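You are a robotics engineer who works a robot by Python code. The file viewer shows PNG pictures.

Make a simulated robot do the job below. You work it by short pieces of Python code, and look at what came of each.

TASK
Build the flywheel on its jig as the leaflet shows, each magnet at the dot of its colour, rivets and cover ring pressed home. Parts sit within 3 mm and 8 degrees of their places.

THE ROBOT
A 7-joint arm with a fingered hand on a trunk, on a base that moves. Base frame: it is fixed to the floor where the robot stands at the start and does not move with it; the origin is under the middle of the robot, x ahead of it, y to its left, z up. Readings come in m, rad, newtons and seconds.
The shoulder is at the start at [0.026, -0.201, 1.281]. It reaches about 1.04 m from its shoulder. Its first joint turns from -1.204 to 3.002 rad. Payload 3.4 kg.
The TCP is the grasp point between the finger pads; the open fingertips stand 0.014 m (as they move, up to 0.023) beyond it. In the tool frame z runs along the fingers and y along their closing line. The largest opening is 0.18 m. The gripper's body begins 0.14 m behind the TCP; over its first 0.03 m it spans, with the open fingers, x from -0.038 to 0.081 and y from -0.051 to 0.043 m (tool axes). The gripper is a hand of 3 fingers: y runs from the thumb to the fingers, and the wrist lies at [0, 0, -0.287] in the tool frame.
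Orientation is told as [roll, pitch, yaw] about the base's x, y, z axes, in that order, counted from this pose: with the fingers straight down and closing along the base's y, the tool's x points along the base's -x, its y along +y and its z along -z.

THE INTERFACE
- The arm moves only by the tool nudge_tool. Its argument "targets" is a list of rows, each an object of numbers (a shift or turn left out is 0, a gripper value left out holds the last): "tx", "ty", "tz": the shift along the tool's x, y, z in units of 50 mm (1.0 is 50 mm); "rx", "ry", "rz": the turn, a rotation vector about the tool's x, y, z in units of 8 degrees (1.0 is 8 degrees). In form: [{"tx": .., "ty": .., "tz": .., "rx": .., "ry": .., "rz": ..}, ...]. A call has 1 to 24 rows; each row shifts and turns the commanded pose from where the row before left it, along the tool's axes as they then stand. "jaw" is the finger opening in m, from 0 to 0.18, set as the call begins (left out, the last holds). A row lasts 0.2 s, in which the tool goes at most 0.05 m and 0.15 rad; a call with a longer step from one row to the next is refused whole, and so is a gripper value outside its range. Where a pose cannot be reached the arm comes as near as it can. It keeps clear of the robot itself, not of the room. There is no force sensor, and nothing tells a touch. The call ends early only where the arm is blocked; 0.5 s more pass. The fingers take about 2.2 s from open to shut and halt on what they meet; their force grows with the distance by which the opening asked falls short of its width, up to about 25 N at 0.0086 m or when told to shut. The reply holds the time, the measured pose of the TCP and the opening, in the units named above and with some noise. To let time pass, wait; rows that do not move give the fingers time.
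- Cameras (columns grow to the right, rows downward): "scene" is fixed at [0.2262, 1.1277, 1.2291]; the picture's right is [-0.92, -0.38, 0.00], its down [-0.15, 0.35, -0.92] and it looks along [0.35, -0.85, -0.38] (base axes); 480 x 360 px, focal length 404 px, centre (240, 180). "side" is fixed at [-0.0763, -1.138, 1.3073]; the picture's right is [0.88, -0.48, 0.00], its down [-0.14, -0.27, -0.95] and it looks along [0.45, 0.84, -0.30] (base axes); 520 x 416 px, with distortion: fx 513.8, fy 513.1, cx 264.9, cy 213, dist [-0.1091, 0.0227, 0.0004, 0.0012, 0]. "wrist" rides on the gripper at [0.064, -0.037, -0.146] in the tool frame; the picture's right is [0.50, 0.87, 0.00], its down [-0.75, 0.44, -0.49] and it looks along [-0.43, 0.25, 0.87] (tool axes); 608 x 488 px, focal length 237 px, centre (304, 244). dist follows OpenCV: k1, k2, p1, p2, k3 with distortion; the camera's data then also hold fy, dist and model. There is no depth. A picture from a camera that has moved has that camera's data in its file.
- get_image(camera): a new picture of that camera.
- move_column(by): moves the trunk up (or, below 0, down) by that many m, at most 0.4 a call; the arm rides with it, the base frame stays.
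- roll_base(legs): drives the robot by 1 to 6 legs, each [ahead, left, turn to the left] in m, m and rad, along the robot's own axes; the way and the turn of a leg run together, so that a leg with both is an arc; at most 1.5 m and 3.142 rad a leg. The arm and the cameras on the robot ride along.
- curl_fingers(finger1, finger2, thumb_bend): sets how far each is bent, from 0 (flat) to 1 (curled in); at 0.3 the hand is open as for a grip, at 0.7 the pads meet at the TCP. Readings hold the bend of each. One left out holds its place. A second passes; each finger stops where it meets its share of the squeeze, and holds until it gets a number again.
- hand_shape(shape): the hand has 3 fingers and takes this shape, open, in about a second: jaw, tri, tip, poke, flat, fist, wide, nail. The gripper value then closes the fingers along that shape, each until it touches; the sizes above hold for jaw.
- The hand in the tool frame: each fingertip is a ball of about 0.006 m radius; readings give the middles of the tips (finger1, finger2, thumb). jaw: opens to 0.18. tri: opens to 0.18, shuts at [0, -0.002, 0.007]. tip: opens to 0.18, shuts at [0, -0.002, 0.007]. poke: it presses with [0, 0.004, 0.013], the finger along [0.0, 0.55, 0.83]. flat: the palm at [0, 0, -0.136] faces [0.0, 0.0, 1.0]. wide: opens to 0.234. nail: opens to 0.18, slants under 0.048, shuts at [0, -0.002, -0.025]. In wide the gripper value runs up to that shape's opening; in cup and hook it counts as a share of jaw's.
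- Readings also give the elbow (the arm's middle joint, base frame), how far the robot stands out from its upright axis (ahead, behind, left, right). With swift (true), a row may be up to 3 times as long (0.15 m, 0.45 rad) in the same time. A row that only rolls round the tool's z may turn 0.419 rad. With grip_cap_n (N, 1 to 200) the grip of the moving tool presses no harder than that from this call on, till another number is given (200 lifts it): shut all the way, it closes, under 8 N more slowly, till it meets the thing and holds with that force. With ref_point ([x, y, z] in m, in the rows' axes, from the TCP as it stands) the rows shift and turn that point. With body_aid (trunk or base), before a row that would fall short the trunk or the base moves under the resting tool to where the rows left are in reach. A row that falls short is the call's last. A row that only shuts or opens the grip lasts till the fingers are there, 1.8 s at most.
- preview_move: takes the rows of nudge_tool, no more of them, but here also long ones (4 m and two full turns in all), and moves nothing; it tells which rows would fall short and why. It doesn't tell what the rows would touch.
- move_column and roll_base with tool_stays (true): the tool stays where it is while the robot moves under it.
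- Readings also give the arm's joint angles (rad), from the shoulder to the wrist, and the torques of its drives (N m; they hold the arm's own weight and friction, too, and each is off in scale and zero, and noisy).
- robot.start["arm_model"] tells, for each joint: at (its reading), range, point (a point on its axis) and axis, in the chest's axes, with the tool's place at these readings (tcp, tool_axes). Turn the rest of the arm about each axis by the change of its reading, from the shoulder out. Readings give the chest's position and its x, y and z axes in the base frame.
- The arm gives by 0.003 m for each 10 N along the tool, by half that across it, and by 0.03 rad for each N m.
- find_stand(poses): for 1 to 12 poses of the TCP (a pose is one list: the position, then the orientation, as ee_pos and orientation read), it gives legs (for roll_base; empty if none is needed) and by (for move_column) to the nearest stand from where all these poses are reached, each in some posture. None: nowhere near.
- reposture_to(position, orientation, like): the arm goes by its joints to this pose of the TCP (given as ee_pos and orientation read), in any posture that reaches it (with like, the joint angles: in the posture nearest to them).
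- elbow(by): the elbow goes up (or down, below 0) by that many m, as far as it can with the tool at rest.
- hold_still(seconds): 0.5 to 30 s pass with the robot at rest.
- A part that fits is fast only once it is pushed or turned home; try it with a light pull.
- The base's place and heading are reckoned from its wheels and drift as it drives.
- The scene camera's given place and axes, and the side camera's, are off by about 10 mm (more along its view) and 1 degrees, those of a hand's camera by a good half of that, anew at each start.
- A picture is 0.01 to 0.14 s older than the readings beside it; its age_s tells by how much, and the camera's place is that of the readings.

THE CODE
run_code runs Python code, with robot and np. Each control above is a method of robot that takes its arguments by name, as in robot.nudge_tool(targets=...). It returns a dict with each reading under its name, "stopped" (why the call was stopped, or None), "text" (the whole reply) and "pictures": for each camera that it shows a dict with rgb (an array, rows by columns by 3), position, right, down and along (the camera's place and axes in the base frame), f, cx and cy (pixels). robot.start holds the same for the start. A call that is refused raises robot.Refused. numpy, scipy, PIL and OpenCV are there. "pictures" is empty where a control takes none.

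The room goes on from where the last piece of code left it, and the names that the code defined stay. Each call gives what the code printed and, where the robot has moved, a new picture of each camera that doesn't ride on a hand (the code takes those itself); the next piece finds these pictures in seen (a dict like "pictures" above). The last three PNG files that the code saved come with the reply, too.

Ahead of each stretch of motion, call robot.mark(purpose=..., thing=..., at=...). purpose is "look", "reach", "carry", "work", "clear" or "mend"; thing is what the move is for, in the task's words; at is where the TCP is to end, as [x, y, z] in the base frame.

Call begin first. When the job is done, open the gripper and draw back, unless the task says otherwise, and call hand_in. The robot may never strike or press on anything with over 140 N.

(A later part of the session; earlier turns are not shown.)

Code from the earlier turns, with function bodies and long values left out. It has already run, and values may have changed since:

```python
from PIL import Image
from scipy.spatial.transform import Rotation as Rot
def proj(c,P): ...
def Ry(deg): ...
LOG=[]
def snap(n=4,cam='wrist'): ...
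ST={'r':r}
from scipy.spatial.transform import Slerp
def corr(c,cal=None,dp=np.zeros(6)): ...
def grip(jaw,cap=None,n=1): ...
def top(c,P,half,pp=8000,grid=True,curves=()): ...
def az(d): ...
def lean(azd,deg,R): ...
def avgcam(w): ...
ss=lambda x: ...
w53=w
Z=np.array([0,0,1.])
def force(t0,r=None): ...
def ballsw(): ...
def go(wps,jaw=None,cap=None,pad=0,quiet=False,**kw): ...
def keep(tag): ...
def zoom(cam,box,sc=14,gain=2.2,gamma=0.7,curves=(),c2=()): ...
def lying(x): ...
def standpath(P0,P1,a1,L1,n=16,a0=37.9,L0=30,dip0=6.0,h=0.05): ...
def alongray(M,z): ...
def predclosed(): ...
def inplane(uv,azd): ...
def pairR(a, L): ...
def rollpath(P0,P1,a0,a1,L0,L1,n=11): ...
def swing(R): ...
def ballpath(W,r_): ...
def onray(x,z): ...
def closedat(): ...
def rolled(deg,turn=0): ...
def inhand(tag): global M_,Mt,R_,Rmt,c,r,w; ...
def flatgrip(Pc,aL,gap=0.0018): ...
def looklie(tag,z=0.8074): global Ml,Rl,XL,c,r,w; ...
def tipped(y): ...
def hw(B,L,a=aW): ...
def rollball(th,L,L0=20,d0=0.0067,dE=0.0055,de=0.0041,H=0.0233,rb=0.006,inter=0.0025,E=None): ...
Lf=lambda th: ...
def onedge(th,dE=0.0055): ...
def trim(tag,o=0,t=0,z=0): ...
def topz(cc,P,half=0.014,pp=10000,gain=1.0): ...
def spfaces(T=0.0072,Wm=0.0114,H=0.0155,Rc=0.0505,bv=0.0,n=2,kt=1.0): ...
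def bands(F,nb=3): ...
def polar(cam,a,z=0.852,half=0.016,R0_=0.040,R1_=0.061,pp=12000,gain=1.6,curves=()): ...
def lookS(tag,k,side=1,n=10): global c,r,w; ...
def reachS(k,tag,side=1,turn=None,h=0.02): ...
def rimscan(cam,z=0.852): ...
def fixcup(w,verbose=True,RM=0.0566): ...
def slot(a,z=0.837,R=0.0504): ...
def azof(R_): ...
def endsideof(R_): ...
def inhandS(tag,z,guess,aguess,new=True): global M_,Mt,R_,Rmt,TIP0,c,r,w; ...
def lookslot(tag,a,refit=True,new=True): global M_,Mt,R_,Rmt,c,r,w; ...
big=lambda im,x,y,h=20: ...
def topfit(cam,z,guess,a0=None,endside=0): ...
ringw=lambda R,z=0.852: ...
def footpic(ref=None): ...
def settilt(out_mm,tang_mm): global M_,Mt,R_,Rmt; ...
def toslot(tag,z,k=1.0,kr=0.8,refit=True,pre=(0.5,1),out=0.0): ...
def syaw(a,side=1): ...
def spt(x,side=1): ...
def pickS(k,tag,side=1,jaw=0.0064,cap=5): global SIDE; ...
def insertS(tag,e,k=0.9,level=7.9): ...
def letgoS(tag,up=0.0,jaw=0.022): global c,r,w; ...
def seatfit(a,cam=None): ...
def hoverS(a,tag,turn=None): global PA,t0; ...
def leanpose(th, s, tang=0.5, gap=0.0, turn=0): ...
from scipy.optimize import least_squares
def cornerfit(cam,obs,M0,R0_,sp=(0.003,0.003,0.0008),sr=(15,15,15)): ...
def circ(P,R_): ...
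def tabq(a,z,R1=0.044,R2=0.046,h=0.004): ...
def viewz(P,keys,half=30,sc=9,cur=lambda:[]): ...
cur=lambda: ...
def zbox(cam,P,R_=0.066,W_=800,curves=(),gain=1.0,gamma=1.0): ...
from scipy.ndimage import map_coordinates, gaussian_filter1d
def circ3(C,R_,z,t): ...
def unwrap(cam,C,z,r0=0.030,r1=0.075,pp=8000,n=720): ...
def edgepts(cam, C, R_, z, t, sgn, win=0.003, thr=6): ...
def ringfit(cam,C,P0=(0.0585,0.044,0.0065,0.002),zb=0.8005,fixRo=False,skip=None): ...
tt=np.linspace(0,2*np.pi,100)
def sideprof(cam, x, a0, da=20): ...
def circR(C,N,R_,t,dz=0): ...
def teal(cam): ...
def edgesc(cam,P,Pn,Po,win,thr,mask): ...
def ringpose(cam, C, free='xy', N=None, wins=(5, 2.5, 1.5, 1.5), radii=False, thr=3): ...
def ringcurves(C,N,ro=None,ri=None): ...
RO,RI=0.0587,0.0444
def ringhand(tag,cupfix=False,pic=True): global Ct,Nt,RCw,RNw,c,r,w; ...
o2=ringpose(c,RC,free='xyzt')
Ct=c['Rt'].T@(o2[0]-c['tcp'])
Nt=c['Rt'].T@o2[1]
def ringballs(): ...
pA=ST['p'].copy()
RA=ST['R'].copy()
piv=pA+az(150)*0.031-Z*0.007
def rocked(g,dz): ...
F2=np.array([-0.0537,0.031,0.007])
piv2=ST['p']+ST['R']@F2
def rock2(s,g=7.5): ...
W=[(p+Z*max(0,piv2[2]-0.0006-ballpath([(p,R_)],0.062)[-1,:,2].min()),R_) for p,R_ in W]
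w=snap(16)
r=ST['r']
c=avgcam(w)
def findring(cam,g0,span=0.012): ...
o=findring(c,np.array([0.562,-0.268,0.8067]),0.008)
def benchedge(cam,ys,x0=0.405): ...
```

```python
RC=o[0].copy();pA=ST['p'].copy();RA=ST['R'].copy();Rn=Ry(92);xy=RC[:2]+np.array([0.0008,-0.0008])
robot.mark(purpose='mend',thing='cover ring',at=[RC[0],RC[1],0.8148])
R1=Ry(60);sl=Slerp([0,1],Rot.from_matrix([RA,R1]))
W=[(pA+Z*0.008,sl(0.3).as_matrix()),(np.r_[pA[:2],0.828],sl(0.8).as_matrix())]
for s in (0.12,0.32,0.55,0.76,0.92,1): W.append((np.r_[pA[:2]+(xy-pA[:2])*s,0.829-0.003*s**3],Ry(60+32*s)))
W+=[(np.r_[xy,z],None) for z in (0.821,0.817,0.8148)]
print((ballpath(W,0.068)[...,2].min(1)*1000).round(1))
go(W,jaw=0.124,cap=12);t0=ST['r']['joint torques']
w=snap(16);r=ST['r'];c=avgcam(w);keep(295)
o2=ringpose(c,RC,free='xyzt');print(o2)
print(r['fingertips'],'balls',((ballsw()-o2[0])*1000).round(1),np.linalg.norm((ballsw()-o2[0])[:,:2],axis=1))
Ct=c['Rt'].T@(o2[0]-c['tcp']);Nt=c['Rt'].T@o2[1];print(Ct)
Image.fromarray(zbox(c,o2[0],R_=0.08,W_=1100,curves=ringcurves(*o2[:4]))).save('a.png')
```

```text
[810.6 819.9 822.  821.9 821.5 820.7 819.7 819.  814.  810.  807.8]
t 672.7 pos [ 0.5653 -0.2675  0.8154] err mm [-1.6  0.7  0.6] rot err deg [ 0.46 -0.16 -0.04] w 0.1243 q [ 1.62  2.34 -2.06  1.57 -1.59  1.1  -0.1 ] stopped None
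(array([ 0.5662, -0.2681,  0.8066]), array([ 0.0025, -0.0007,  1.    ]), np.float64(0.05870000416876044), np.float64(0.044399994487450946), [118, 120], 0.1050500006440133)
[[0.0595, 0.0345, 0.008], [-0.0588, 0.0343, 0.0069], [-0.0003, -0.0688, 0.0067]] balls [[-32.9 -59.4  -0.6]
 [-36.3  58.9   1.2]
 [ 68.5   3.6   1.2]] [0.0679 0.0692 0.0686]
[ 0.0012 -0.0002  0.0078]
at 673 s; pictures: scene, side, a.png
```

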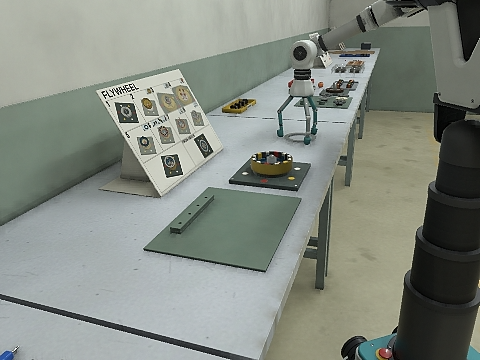

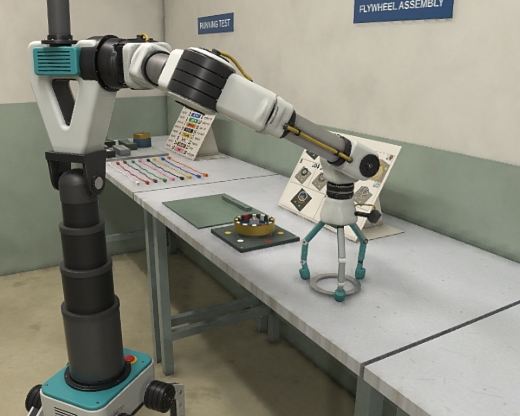

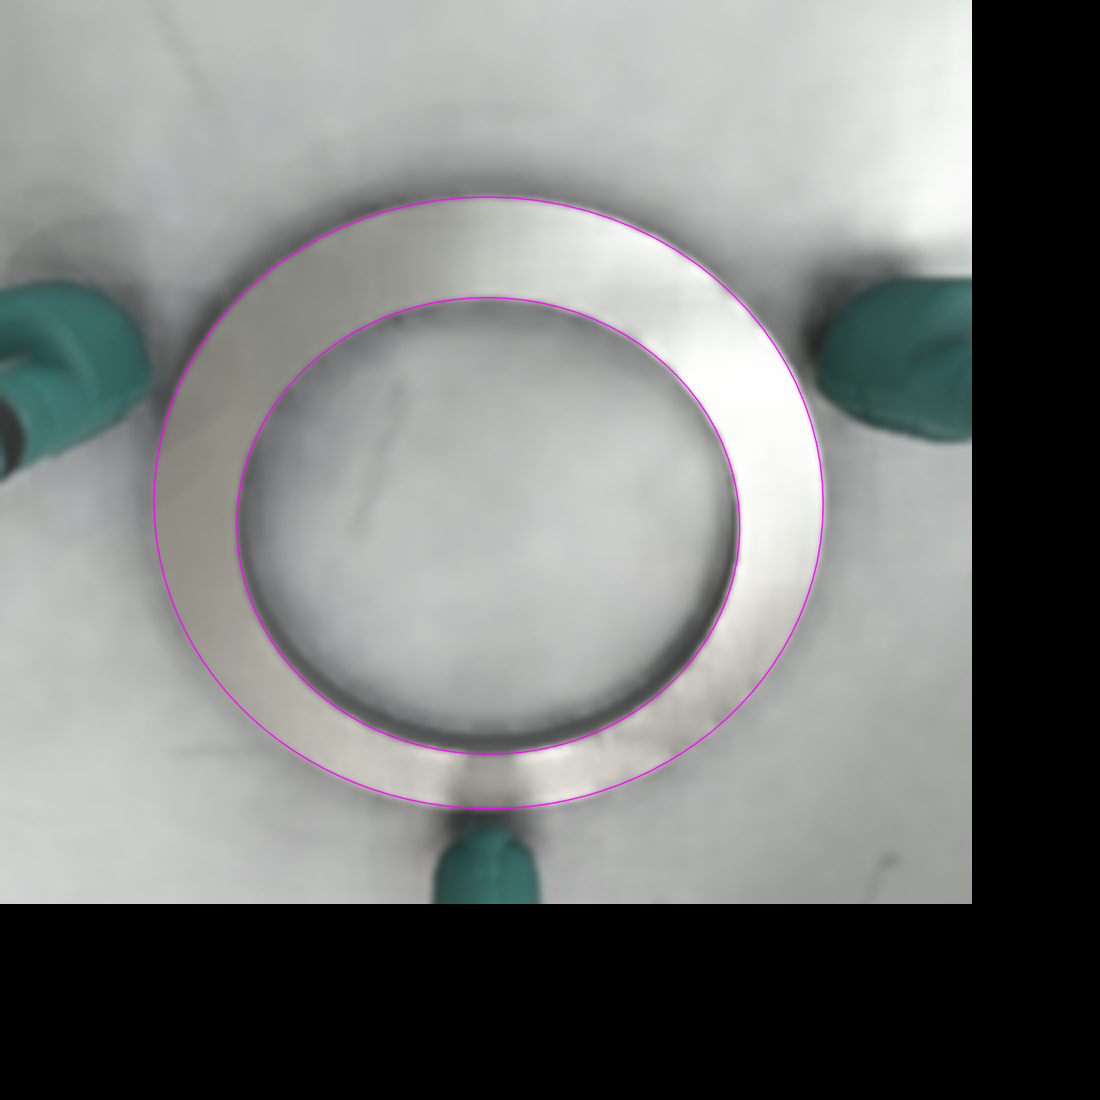

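```python
pA=ST['p'].copy();tgt=np.array([0.4245,-0.090,0.8146])
robot.mark(purpose='carry',thing='cover ring',at=list(tgt))
W=[(pA+(tgt-pA)*ss(s),None) for s in np.linspace(0,1,15)[1:]]
go(W,jaw=0.118,cap=12)
ringhand(296);ringballs()
print(benchedge(c,np.arange(-0.21,0.05,0.03)))
Image.fromarray(top(c,np.r_[RCw[:2],0.8005],0.11,4000,curves=[np.array([[0.4038+0.037*0.11,-0.2,0],[0.4038-0.037*0.11,0.02,0]])])).save('b.png')
```

```text
t 676.0 pos [ 0.4236 -0.0884  0.8182] err mm [-0.9  1.6  3.6] rot err deg [ 0.03 -0.74  0.02] w 0.108 q [ 1.2   2.33 -2.1   2.26 -1.96  0.78  0.68] stopped None
in hand [ 2.01 -3.22  3.76] moved [ 0.84 -3.   -4.04] tilt change deg [-5.01 -0.44] ([46, 64], 0.6149811261927649) F [ 4.5 -2.2  8.4] [[0.0528, 0.0313, 0.0069], [-0.0498, 0.0294, 0.0077], [-0.0002, -0.062, 0.0068]]
ring top [ 0.427  -0.09    0.8137] tilt [-0.28  5.29]
balls over ring top [-8.2  0.5 -2.1] nominal [-8.4  1.5 -2.3] radial [60.9 61.3 58.9]
[(np.float64(-0.21), np.float64(0.4088), 2.1), (np.float64(-0.18), np.float64(0.4084), 0.8), (np.float64(-0.15), np.float64(0.399), 6.5), (np.float64(-0.12), np.float64(0.4214), 0.8), (np.float64(-0.09), np.float64(0.4032), 5.1), (np.float64(-0.06), np.float64(0.4002), 1.8), (np.float64(-0.03), np.float64(0.397), 5.8), (np.float64(0.0), np.float64(0.385), 4.2), (np.float64(0.03), np.float64(0.3994), 0.7)]
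at 676 s; pictures: scene, side, a.png, b.png
```

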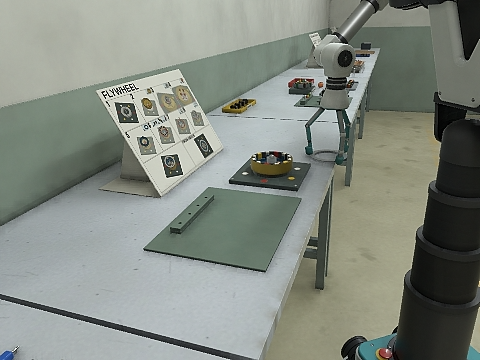

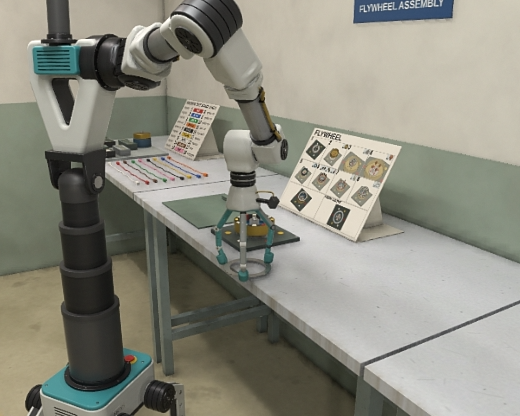

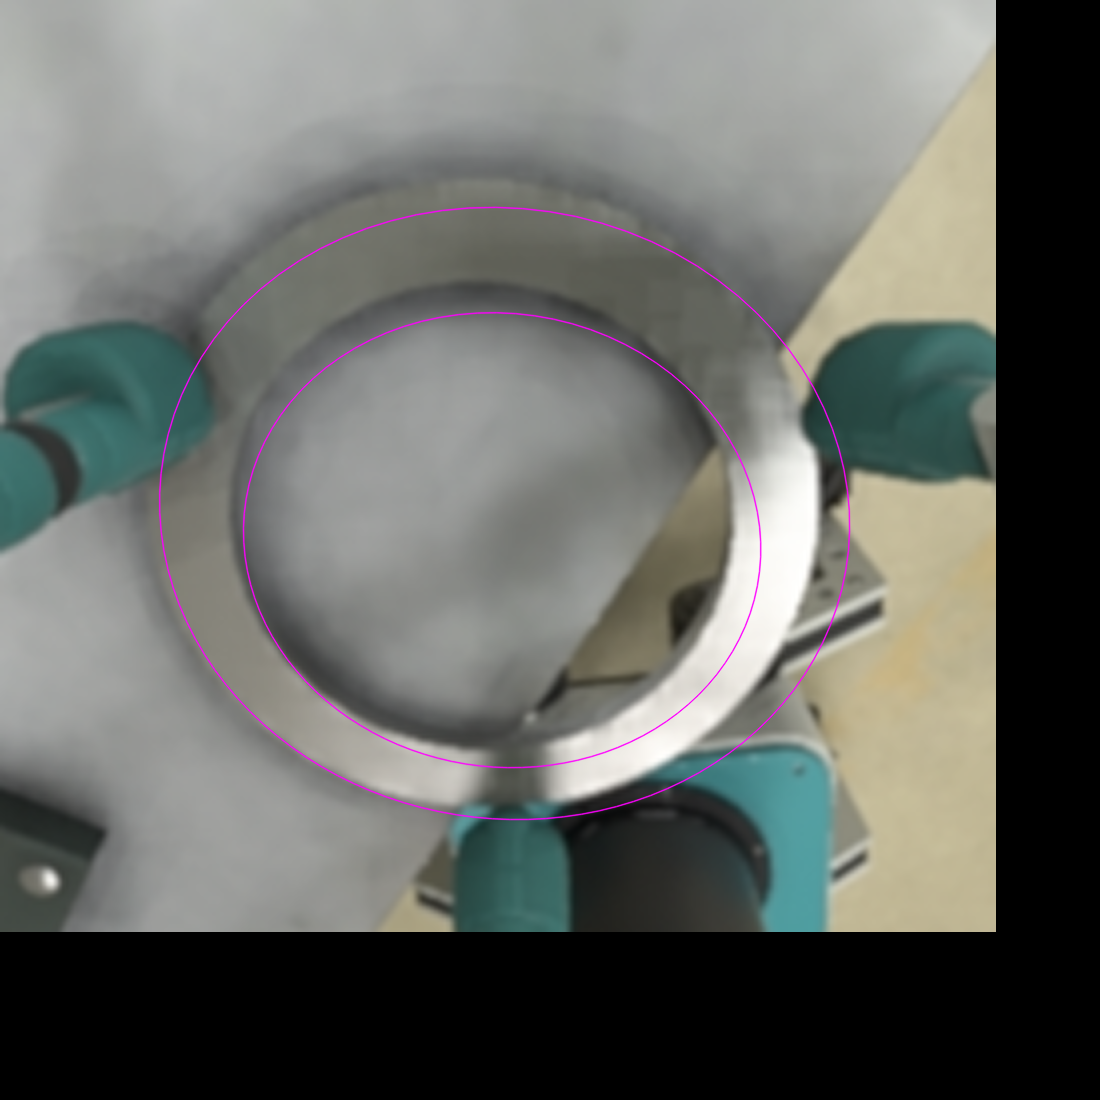

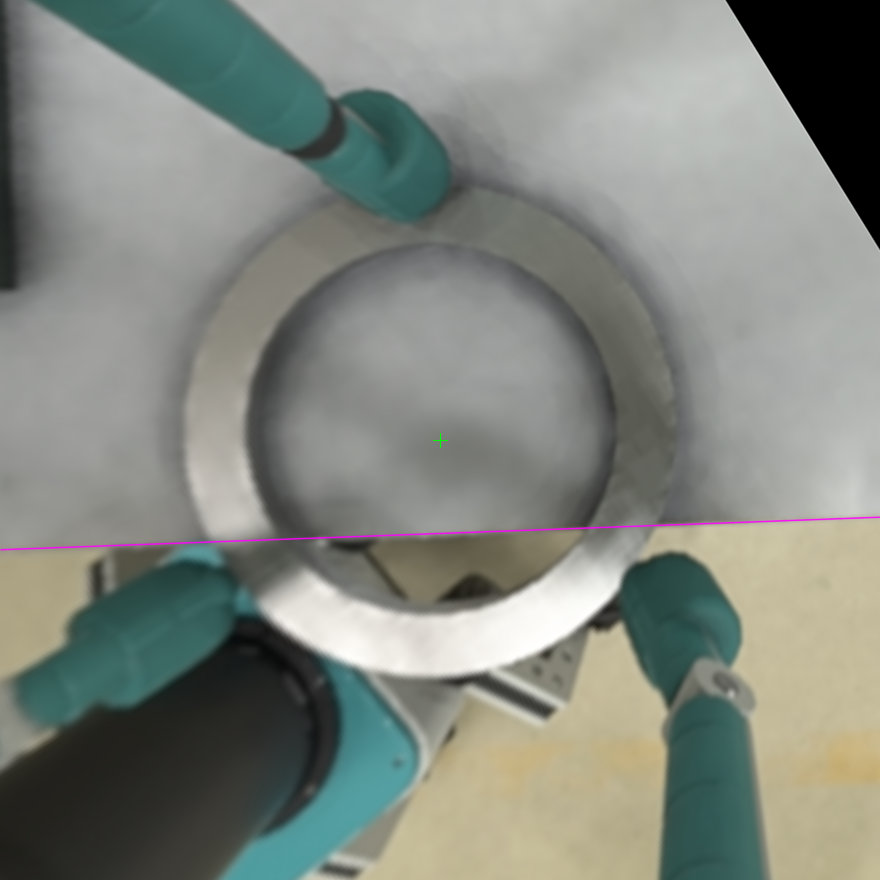

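```python
w=snap(24);r=ST['r'];c=avgcam(w);keep(296)
o=findring(c,np.array([0.431,-0.089,0.8067]),0.004);print(o)
o2=ringpose(c,o[0],free='xyzt',wins=(2,1.5,1.5));print(o2)
print(c['tcp'],((ballsw()-o2[0])*1000).round(1),np.linalg.norm((ballsw()-o2[0])[:,:2],axis=1),r['bend'])
Image.fromarray(zbox(c,o[0],R_=0.08,W_=1100,curves=ringcurves(*o2[:4]))).save('a.png')
print(r['text'])
```

```text
(array([ 0.4313, -0.0903,  0.8067]), array([ 0., -0.,  1.]), np.float64(0.058700005697624166), np.float64(0.044400014763283424), [90, 118], 0.30215660661891824)
(array([ 0.4313, -0.0905,  0.8075]), array([ 0.011 , -0.0019,  0.9999]), np.float64(0.058700001415345), np.float64(0.044399998128769505), [88, 118], 0.15723408076073742)
[ 0.4237 -0.0881  0.8174] [[-37.  -51.5   2.5]
 [-38.5  51.1   1.8]
 [ 54.5   4.7   3.9]] [0.0634 0.064  0.0547] [0.46, 0.47, 0.45]
clock: 676.0
ee_pos: [0.4236, -0.0884, 0.8182]
orientation: [-0.013, 0.0, 1.606]
gripper_width: 0.108
shape: jaw
bend: [0.46, 0.47, 0.45]
fingertips: [[0.0528, 0.0313, 0.0069], [-0.0498, 0.0294, 0.0077], [-0.0002, -0.062, 0.0068]]
joint angles: [1.203, 2.327, -2.105, 2.26, -1.955, 0.775, 0.684]
joint torques: [-8.01, 4.63, 4.15, 4.18, 1.01, 0.31, -0.17]
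elbow: [0.2536, -0.2688, 1.3686]
joints allow a turn about the tool's z of: [2.443, -5.061]
trunk travel left (down, up): [-0.396, 0.146]
robot x, y, heading: [0.0959, 0.2474, 0.695]
stands out: [0.265, 0.291, 0.258, 0.601]
chest position: [0.1045, 0.2462, 1.2924]
chest axes: [[0.7693, 0.6387, -0.0147], [-0.6387, 0.7694, 0.0056], [0.0149, 0.0051, 0.9999]]
at 676 s; pictures: a.png
```

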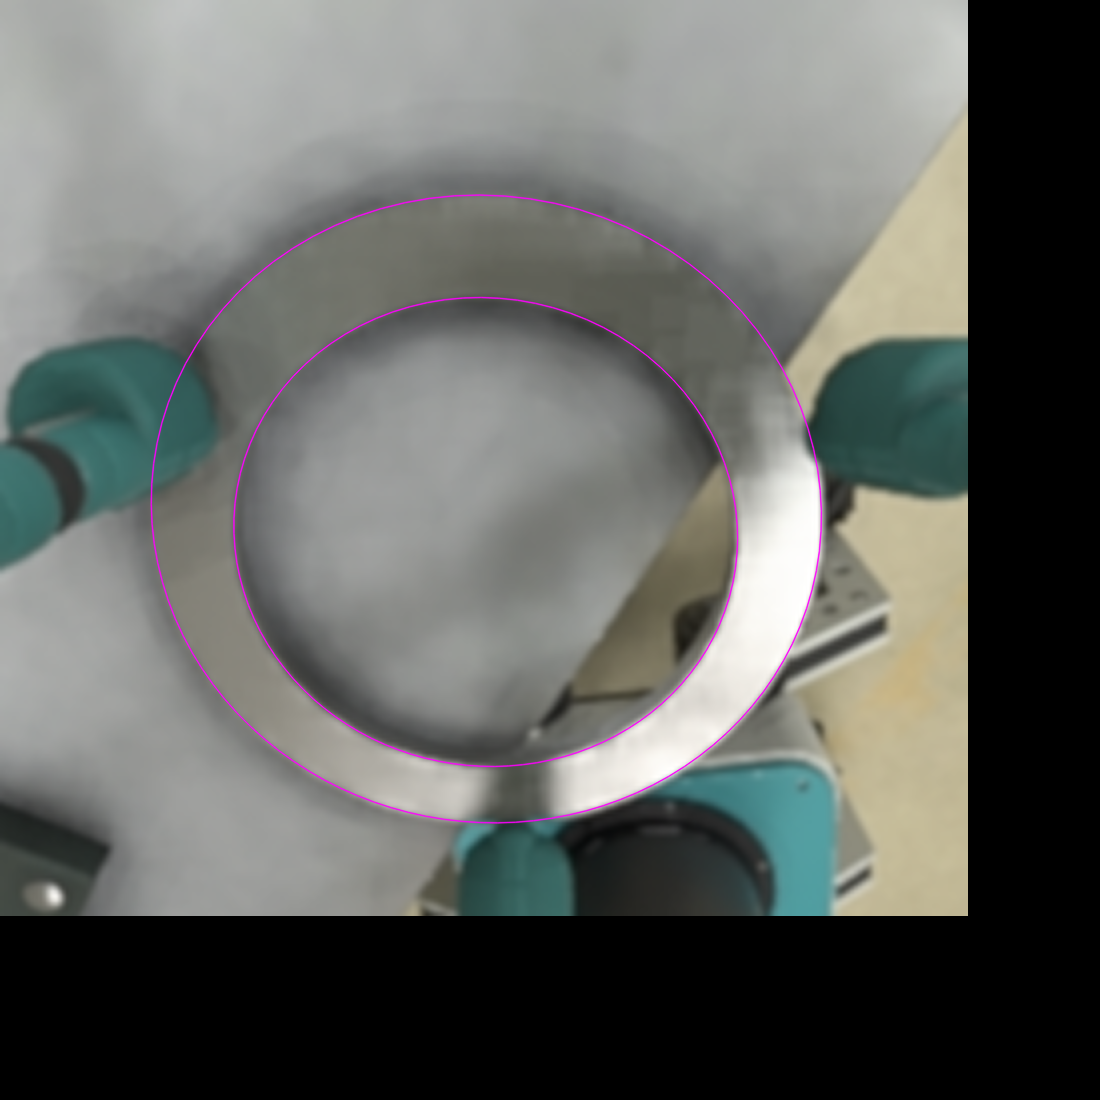

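```python
RC=o2[0].copy();pA=ST['p'].copy();Rn=Ry(92);y_=RC[1]-0.0012
TH=np.array([0,-0.065,0.007]);xe=0.4250
def onthumb(x,zb,g):
    Rq=lean(182,g,Rn);p=np.array([x,y_,0.]);p[2]=zb-(Rq@TH)[2];return (p,Rq)
W=[(pA+[0.002,-0.0005,0.004],None),(np.array([0.4325,y_,0.8190]),None),(np.array([0.4335,y_,0.8160]),None),(np.array([0.4330,y_,0.8138]),None),onthumb(0.429,0.8066,0.1),onthumb(xe,0.8062,0.5),onthumb(xe,0.8045,0.8),onthumb(xe,0.8030,0.9)]
print((ballpath(W,0.068)[...,2]*1000).round(1),(ballpath(W,0.068)[...,0]*1000).round(1))
robot.mark(purpose='reach',thing='cover ring',at=list(W[-1][0]))
go(W[:2],jaw=0.124,cap=12,quiet=True);t0=ST['r']['joint torques']
go(W[2:])
w=snap(24);r=ST['r'];c=avgcam(w);keep(297)
o=findring(c,RC*[1,1,0]+[-0.003,0,0.8067],0.004);o2=ringpose(c,o[0],free='xyzt',wins=(2,1.5,1.5));print(o,o2,sep='\n')
Ct=c['Rt'].T@(o2[0]-c['tcp']);Nt=c['Rt'].T@o2[1];ringballs();print('F',force(t0),r['fingertips'],(ballsw()*1000).round(1))
Image.fromarray(zbox(c,o[0],R_=0.08,W_=1100,curves=ringcurves(*o2[:4]))).save('a.png')
```

```text
[[811.6 811.6 811.6]
 [812.  812.  812. ]
 [809.  809.  809. ]
 [806.8 806.8 806.8]
 [806.4 806.4 806.6]
 [805.3 805.3 806.2]
 [803.1 803.1 804.5]
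 [801.4 801.4 803. ]] [[394.6 390.5 494.5]
 [400.6 396.5 500.5]
 [401.6 397.5 501.5]
 [401.1 397.  501. ]
 [397.1 393.  497. ]
 [393.1 389.  493. ]
 [393.2 389.1 493. ]
 [393.2 389.1 493.1]]
t 678.7 pos [ 0.425  -0.0887  0.8122] err mm [0.  3.  3.2] rot err deg [-0.1  -0.48  0.25] w 0.1253 q [ 1.21  2.32 -2.12  2.25 -1.98  0.76  0.69] stopped None
(array([ 0.4301, -0.0896,  0.8067]), array([ 0., -0.,  1.]), np.float64(0.05870000481354715), np.float64(0.044400009557829676), [105, 120], 0.1500417087181195)
(array([ 0.4301, -0.0896,  0.8069]), array([ 0.0033, -0.0035,  1.    ]), np.float64(0.05870000053155758), np.float64(0.044399999297240374), [104, 120], 0.11041149633523445)
balls over ring top [-3.4 -3.5 -1.2] nominal [-3.3 -3.9 -1. ] radial [69.6 71.1 63.9]
F [ 0.7 -0.2  7.4] [[0.0585, 0.0336, 0.007], [-0.0586, 0.0348, 0.0065], [-0.0005, -0.0687, 0.0074]] [[ 393.9 -149.   803.4]
 [ 388.4  -32.1  803.7]
 [ 493.9  -86.3  805.5]]
at 679 s; pictures: scene, side, a.png
```

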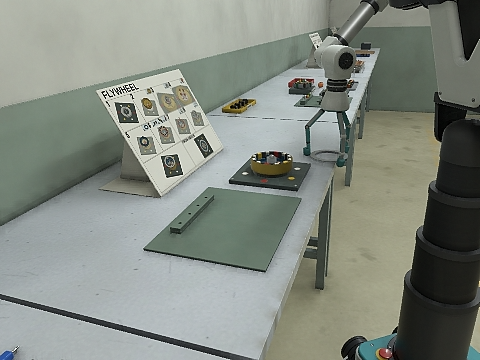

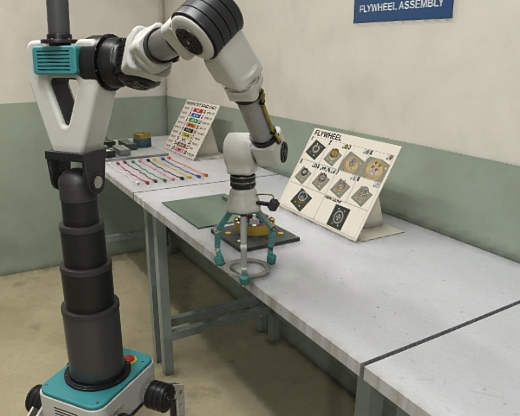

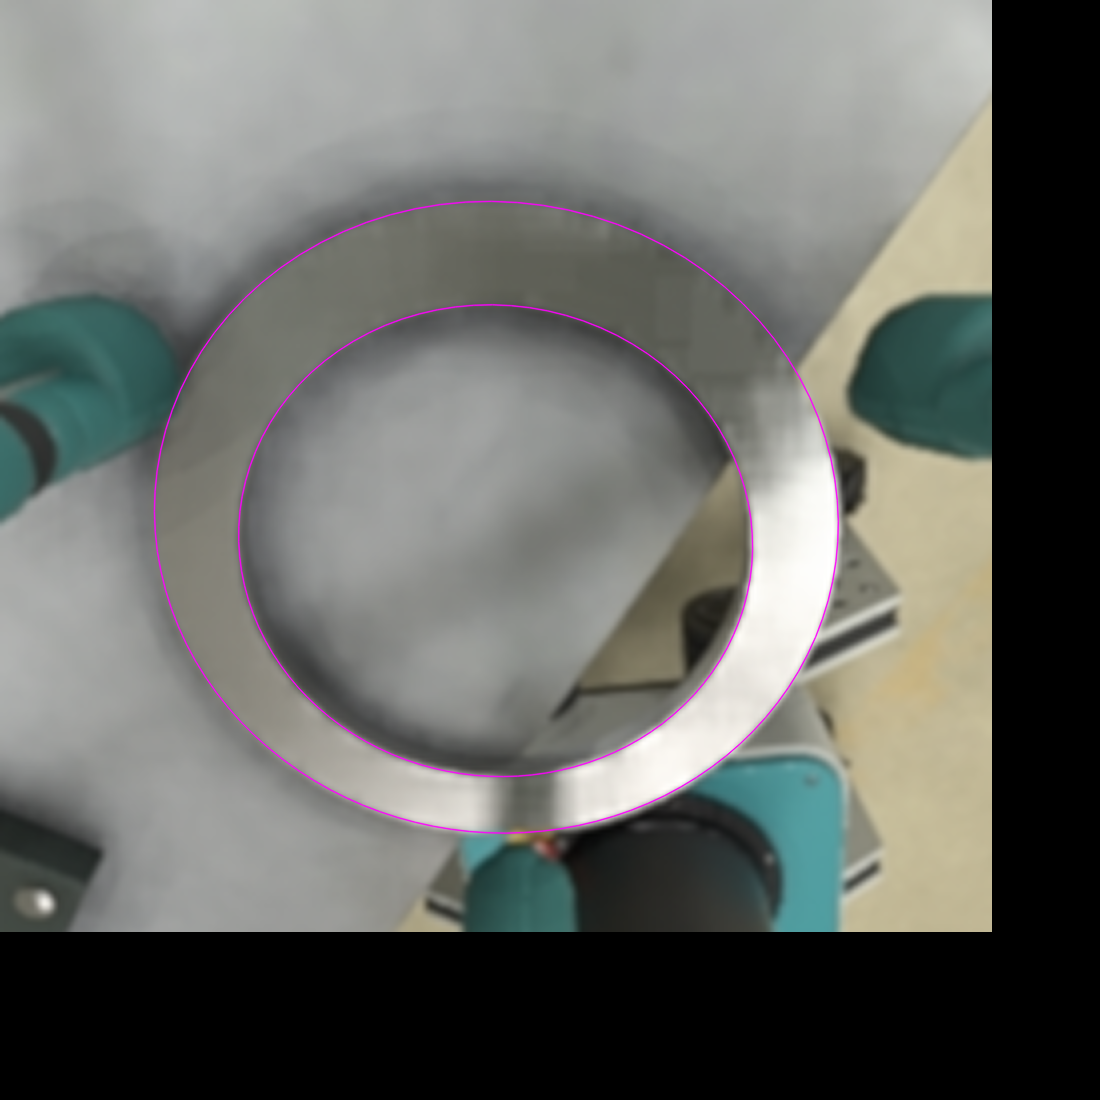

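```python
grip(0.100,14)
w=snap(24);r=ST['r'];c=avgcam(w);keep(298)
o=findring(c,o2[0]*[1,1,0]+[-0.003,0,0.8067],0.004);o2=ringpose(c,o[0],free='xyzt',wins=(3,1.5,1.5));print(o,o2,sep='\n')
Ct=c['Rt'].T@(o2[0]-c['tcp']);Nt=c['Rt'].T@o2[1];ringballs();print('F',force(t0),Ct,(ballsw()*1000).round(1))
Image.fromarray(zbox(c,o[0],R_=0.08,W_=1100,curves=ringcurves(*o2[:4]))).save('a.png')
```

```text
t 679.9 pos [ 0.4212 -0.0916  0.8119] err mm [-3.8  0.1  2.9] rot err deg [-0.05 -0.25  0.13] w 0.0669 q [ 1.21  2.32 -2.13  2.25 -1.97  0.76  0.69] stopped None
tips [[0.0304, 0.0204, 0.0057], [-0.0295, 0.0221, 0.0059], [-0.0003, -0.0389, 0.006]] [0.57, 0.57, 0.54]
(array([ 0.4232, -0.0892,  0.8067]), array([-0., -0.,  1.]), np.float64(0.05869999998598915), np.float64(0.04439999932992093), [34, 28], 0.5977928210465533)
(array([ 0.4222, -0.0894,  0.8056]), array([-0.0415, -0.0147,  0.999 ]), np.float64(0.058700000253231466), np.float64(0.04439999966520506), [29, 27], 0.4999141330102851)
balls over ring top [ 0.7 -0.4 -1.4] nominal [-0.1 -1.6 -2.9] radial [37.9 35.4 39.1]
F [-3.8 -0.4  7.7] [-0.0017  0.0002  0.0055] [[ 403.2 -122.2  805. ]
 [ 399.3  -62.4  804.7]
 [ 461.3  -89.4  805.9]]
at 680 s; pictures: scene, side, a.png
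```

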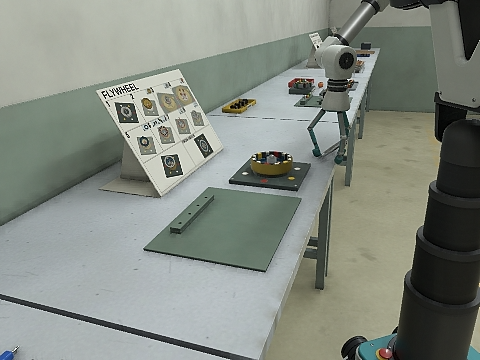

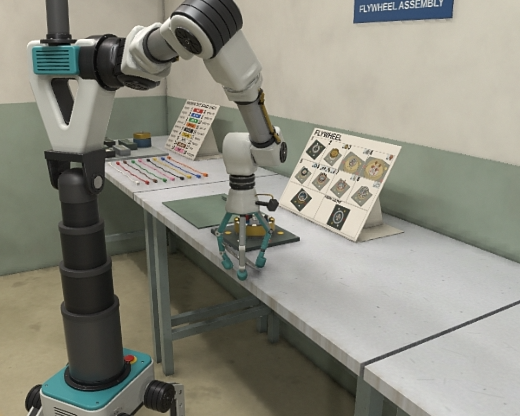

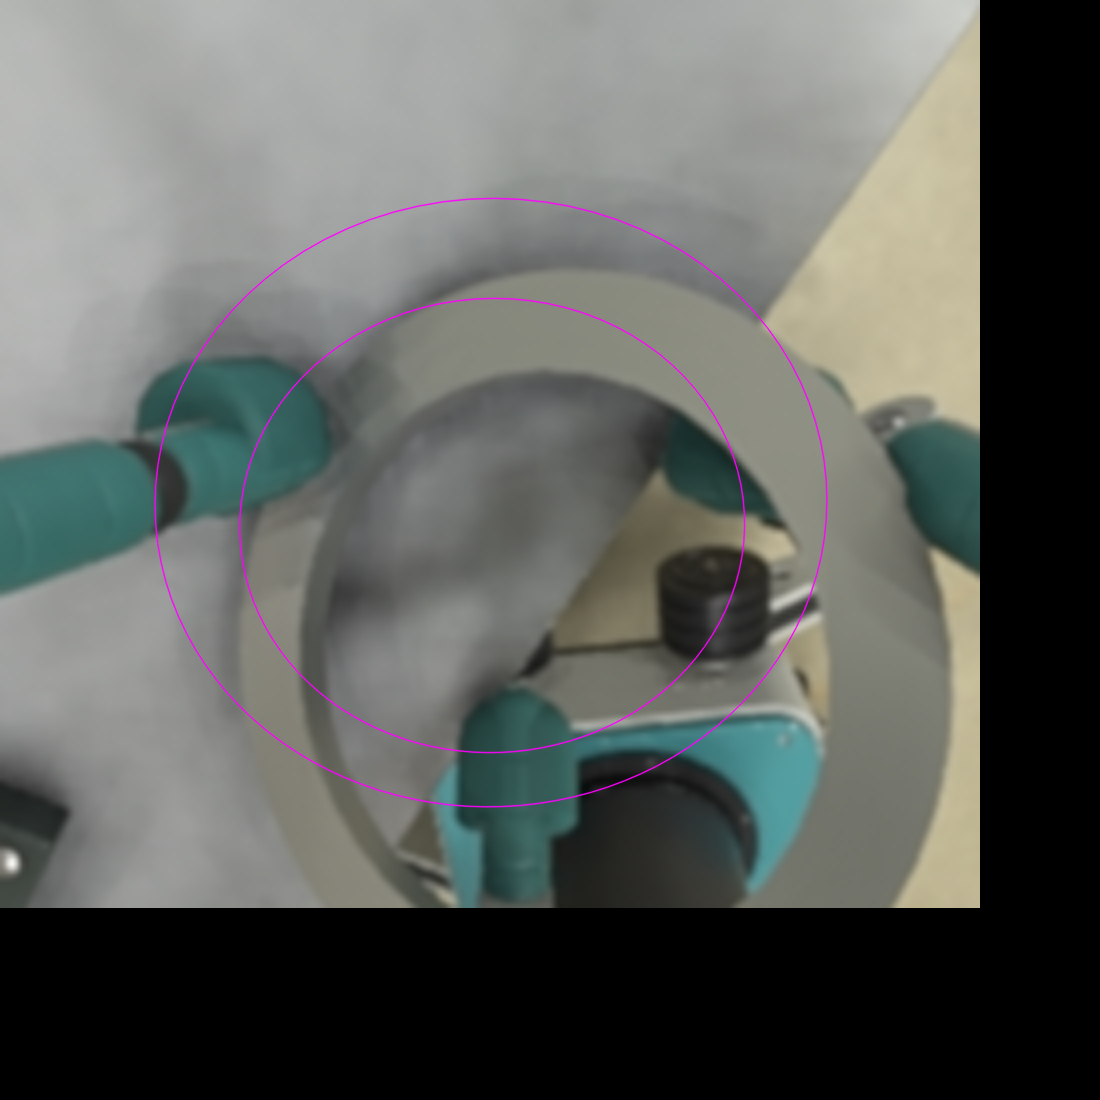

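```python
Image.fromarray(np.asarray(w['rgb']).astype(np.uint8)).resize((1216,976),Image.BICUBIC).save('a.png')
v_side=snap(30,'side');v_scene=snap(30,'scene')
P_=np.array([0.41,-0.09,0.83])
u=proj(v_scene,P_)[0].astype(int);u2=proj(v_side,P_)[0].astype(int)
Image.fromarray(np.hstack([zoom(v_scene,(u[0]-40,u[1]-45,u[0]+40,u[1]+35),10,1.2),zoom(v_side,(u2[0]-45,u2[1]-50,u2[0]+45,u2[1]+30),10,1.2)])).save('b.png')
print(robot.get_image(camera='wrist')['text'][:300])
```

```text
taken
at 680 s; pictures: a.png, b.png
```

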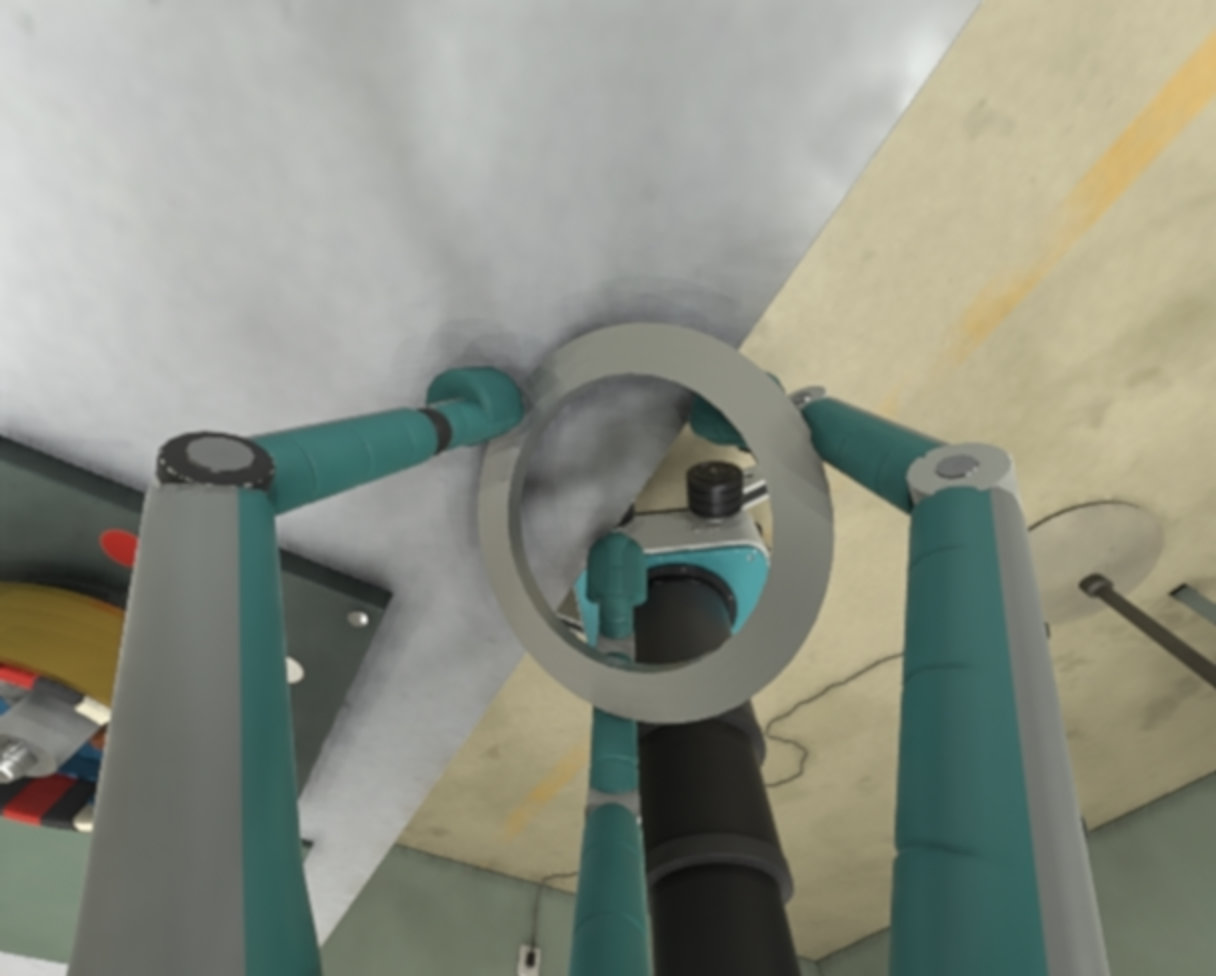

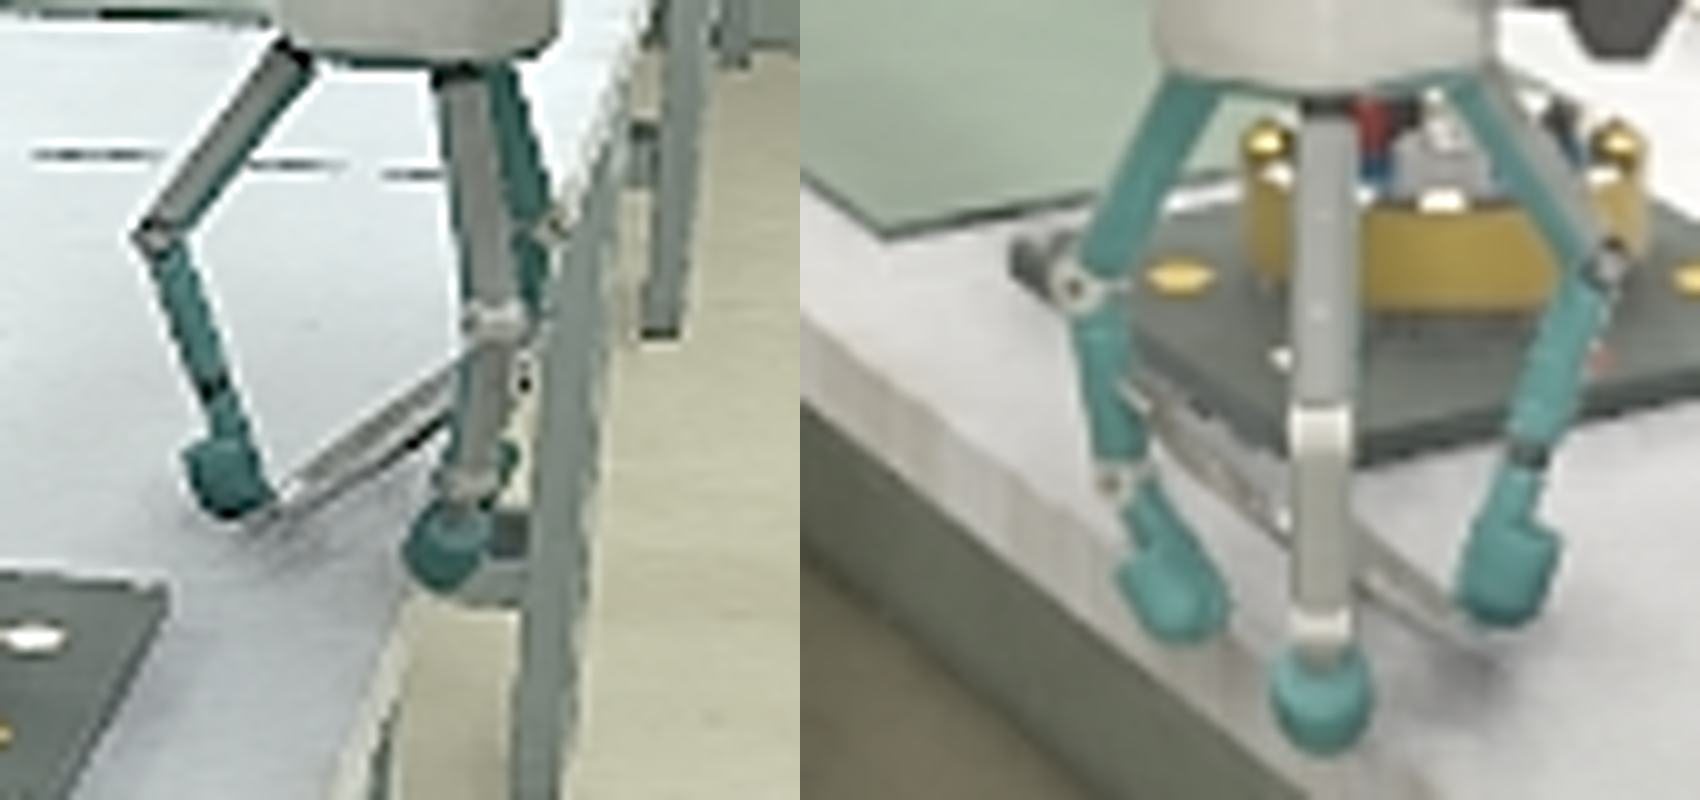

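```python
def ringpose2(cam,C,N,wins=(8,5,3,2,1.5,1.5)):
    for win in wins:
        o=ringpose(cam,C,free='xyzt',N=N,wins=(win,));C,N=o[:2]
    return o
g=np.asarray(c['rgb'],np.float32)
# hand-picked outline points (2x picture) as a start
po=np.array([(650,323),(740,350),(810,430),(833,530),(800,650),(740,705),(660,722),(580,700),(510,630),(479,520),(490,450),(570,345)])/2
pi_=np.array([(640,373),(720,410),(765,490),(772,550),(745,625),(655,670),(580,640),(525,575),(510,500),(540,420)])/2
def f(y):
    N=np.r_[y[3],y[4],1];N/=np.linalg.norm(N);res=[]
    for R_,pts in ((RO,po),(RI,pi_)):
        U=proj(c,circR(y[:3],N,R_,np.linspace(0,2*np.pi,1500)));res+=[np.min(np.linalg.norm(U-p,axis=1)) for p in pts]
    return res
s=least_squares(f,[0.404,-0.089,0.834,0.55,0],x_scale=[0.001]*3+[0.02]*2,diff_step=1e-3);N=np.r_[s.x[3:],1];N/=np.linalg.norm(N);print(s.x,np.round(s.fun,1))
o2=ringpose2(c,s.x[:3],N,wins=(3,2,1.5));print(o2,np.degrees(np.arccos(o2[1][2])))
E_=circR(o2[0],o2[1],RO,tt);print('lowest top edge',E_[np.argmin(E_[:,2])],'highest',E_[np.argmax(E_[:,2])])
Image.fromarray(zbox(c,o2[0],R_=0.09,W_=1200,curves=ringcurves(*o2[:4])+[circR(o2[0],o2[1],RI,tt,-0.006)])).save('a.png')
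cur=[circR(o2[0],o2[1],RO,tt),circR(o2[0],o2[1],RI+0.002,tt,-0.006)]
def side2(cam,P,h,sc,gain=1.2,curves=()):
    u=proj(cam,P)[0].astype(int);return zoom(cam,(u[0]-h,u[1]-h,u[0]+h,u[1]+h),sc,gain,curves=curves)
Image.fromarray(np.hstack([side2(v_scene,o2[0],26,16),side2(v_side,o2[0],26,16)])).save('b.png')
im=[zoom(corr(globals()[k]),b,18,1.3) for k,b in (('w169',None),) if b is not None]
cc=corr(w169);u=proj(cc,np.array([0.5838,-0.2838+0.058,0.804]))[0].astype(int);cc2=corr(w53);u2=proj(cc2,np.array([0.5838,-0.2838+0.058,0.804]))[0].astype(int)
Image.fromarray(np.hstack([zoom(cc,(u[0]-25,u[1]-20,u[0]+25,u[1]+30),16,1.3),zoom(cc2,(u2[0]-25,u2[1]-15,u2[0]+25,u2[1]+35),16,1.3)])).save('c.png')
```

```text
[ 0.4155 -0.0889  0.8364  0.817  -0.076 ] [0.4 0.8 0.2 0.8 0.3 0.9 0.8 2.1 2.1 1.1 0.2 0.2 0.6 0.4 1.2 0.3 1.4 0.5 4.  1.6 0.4 0.6]
(array([ 0.4162, -0.0889,  0.8374]), array([ 0.63  , -0.0567,  0.7745]), np.float64(0.05869999932117221), np.float64(0.044400000897464265), [98, 88], 0.10106418032832655) 39.236295752222794
lowest top edge [ 0.4615 -0.0926  0.8003] highest [ 0.3711 -0.0833  0.8746]
at 680 s; pictures: a.png, b.png, c.png
```

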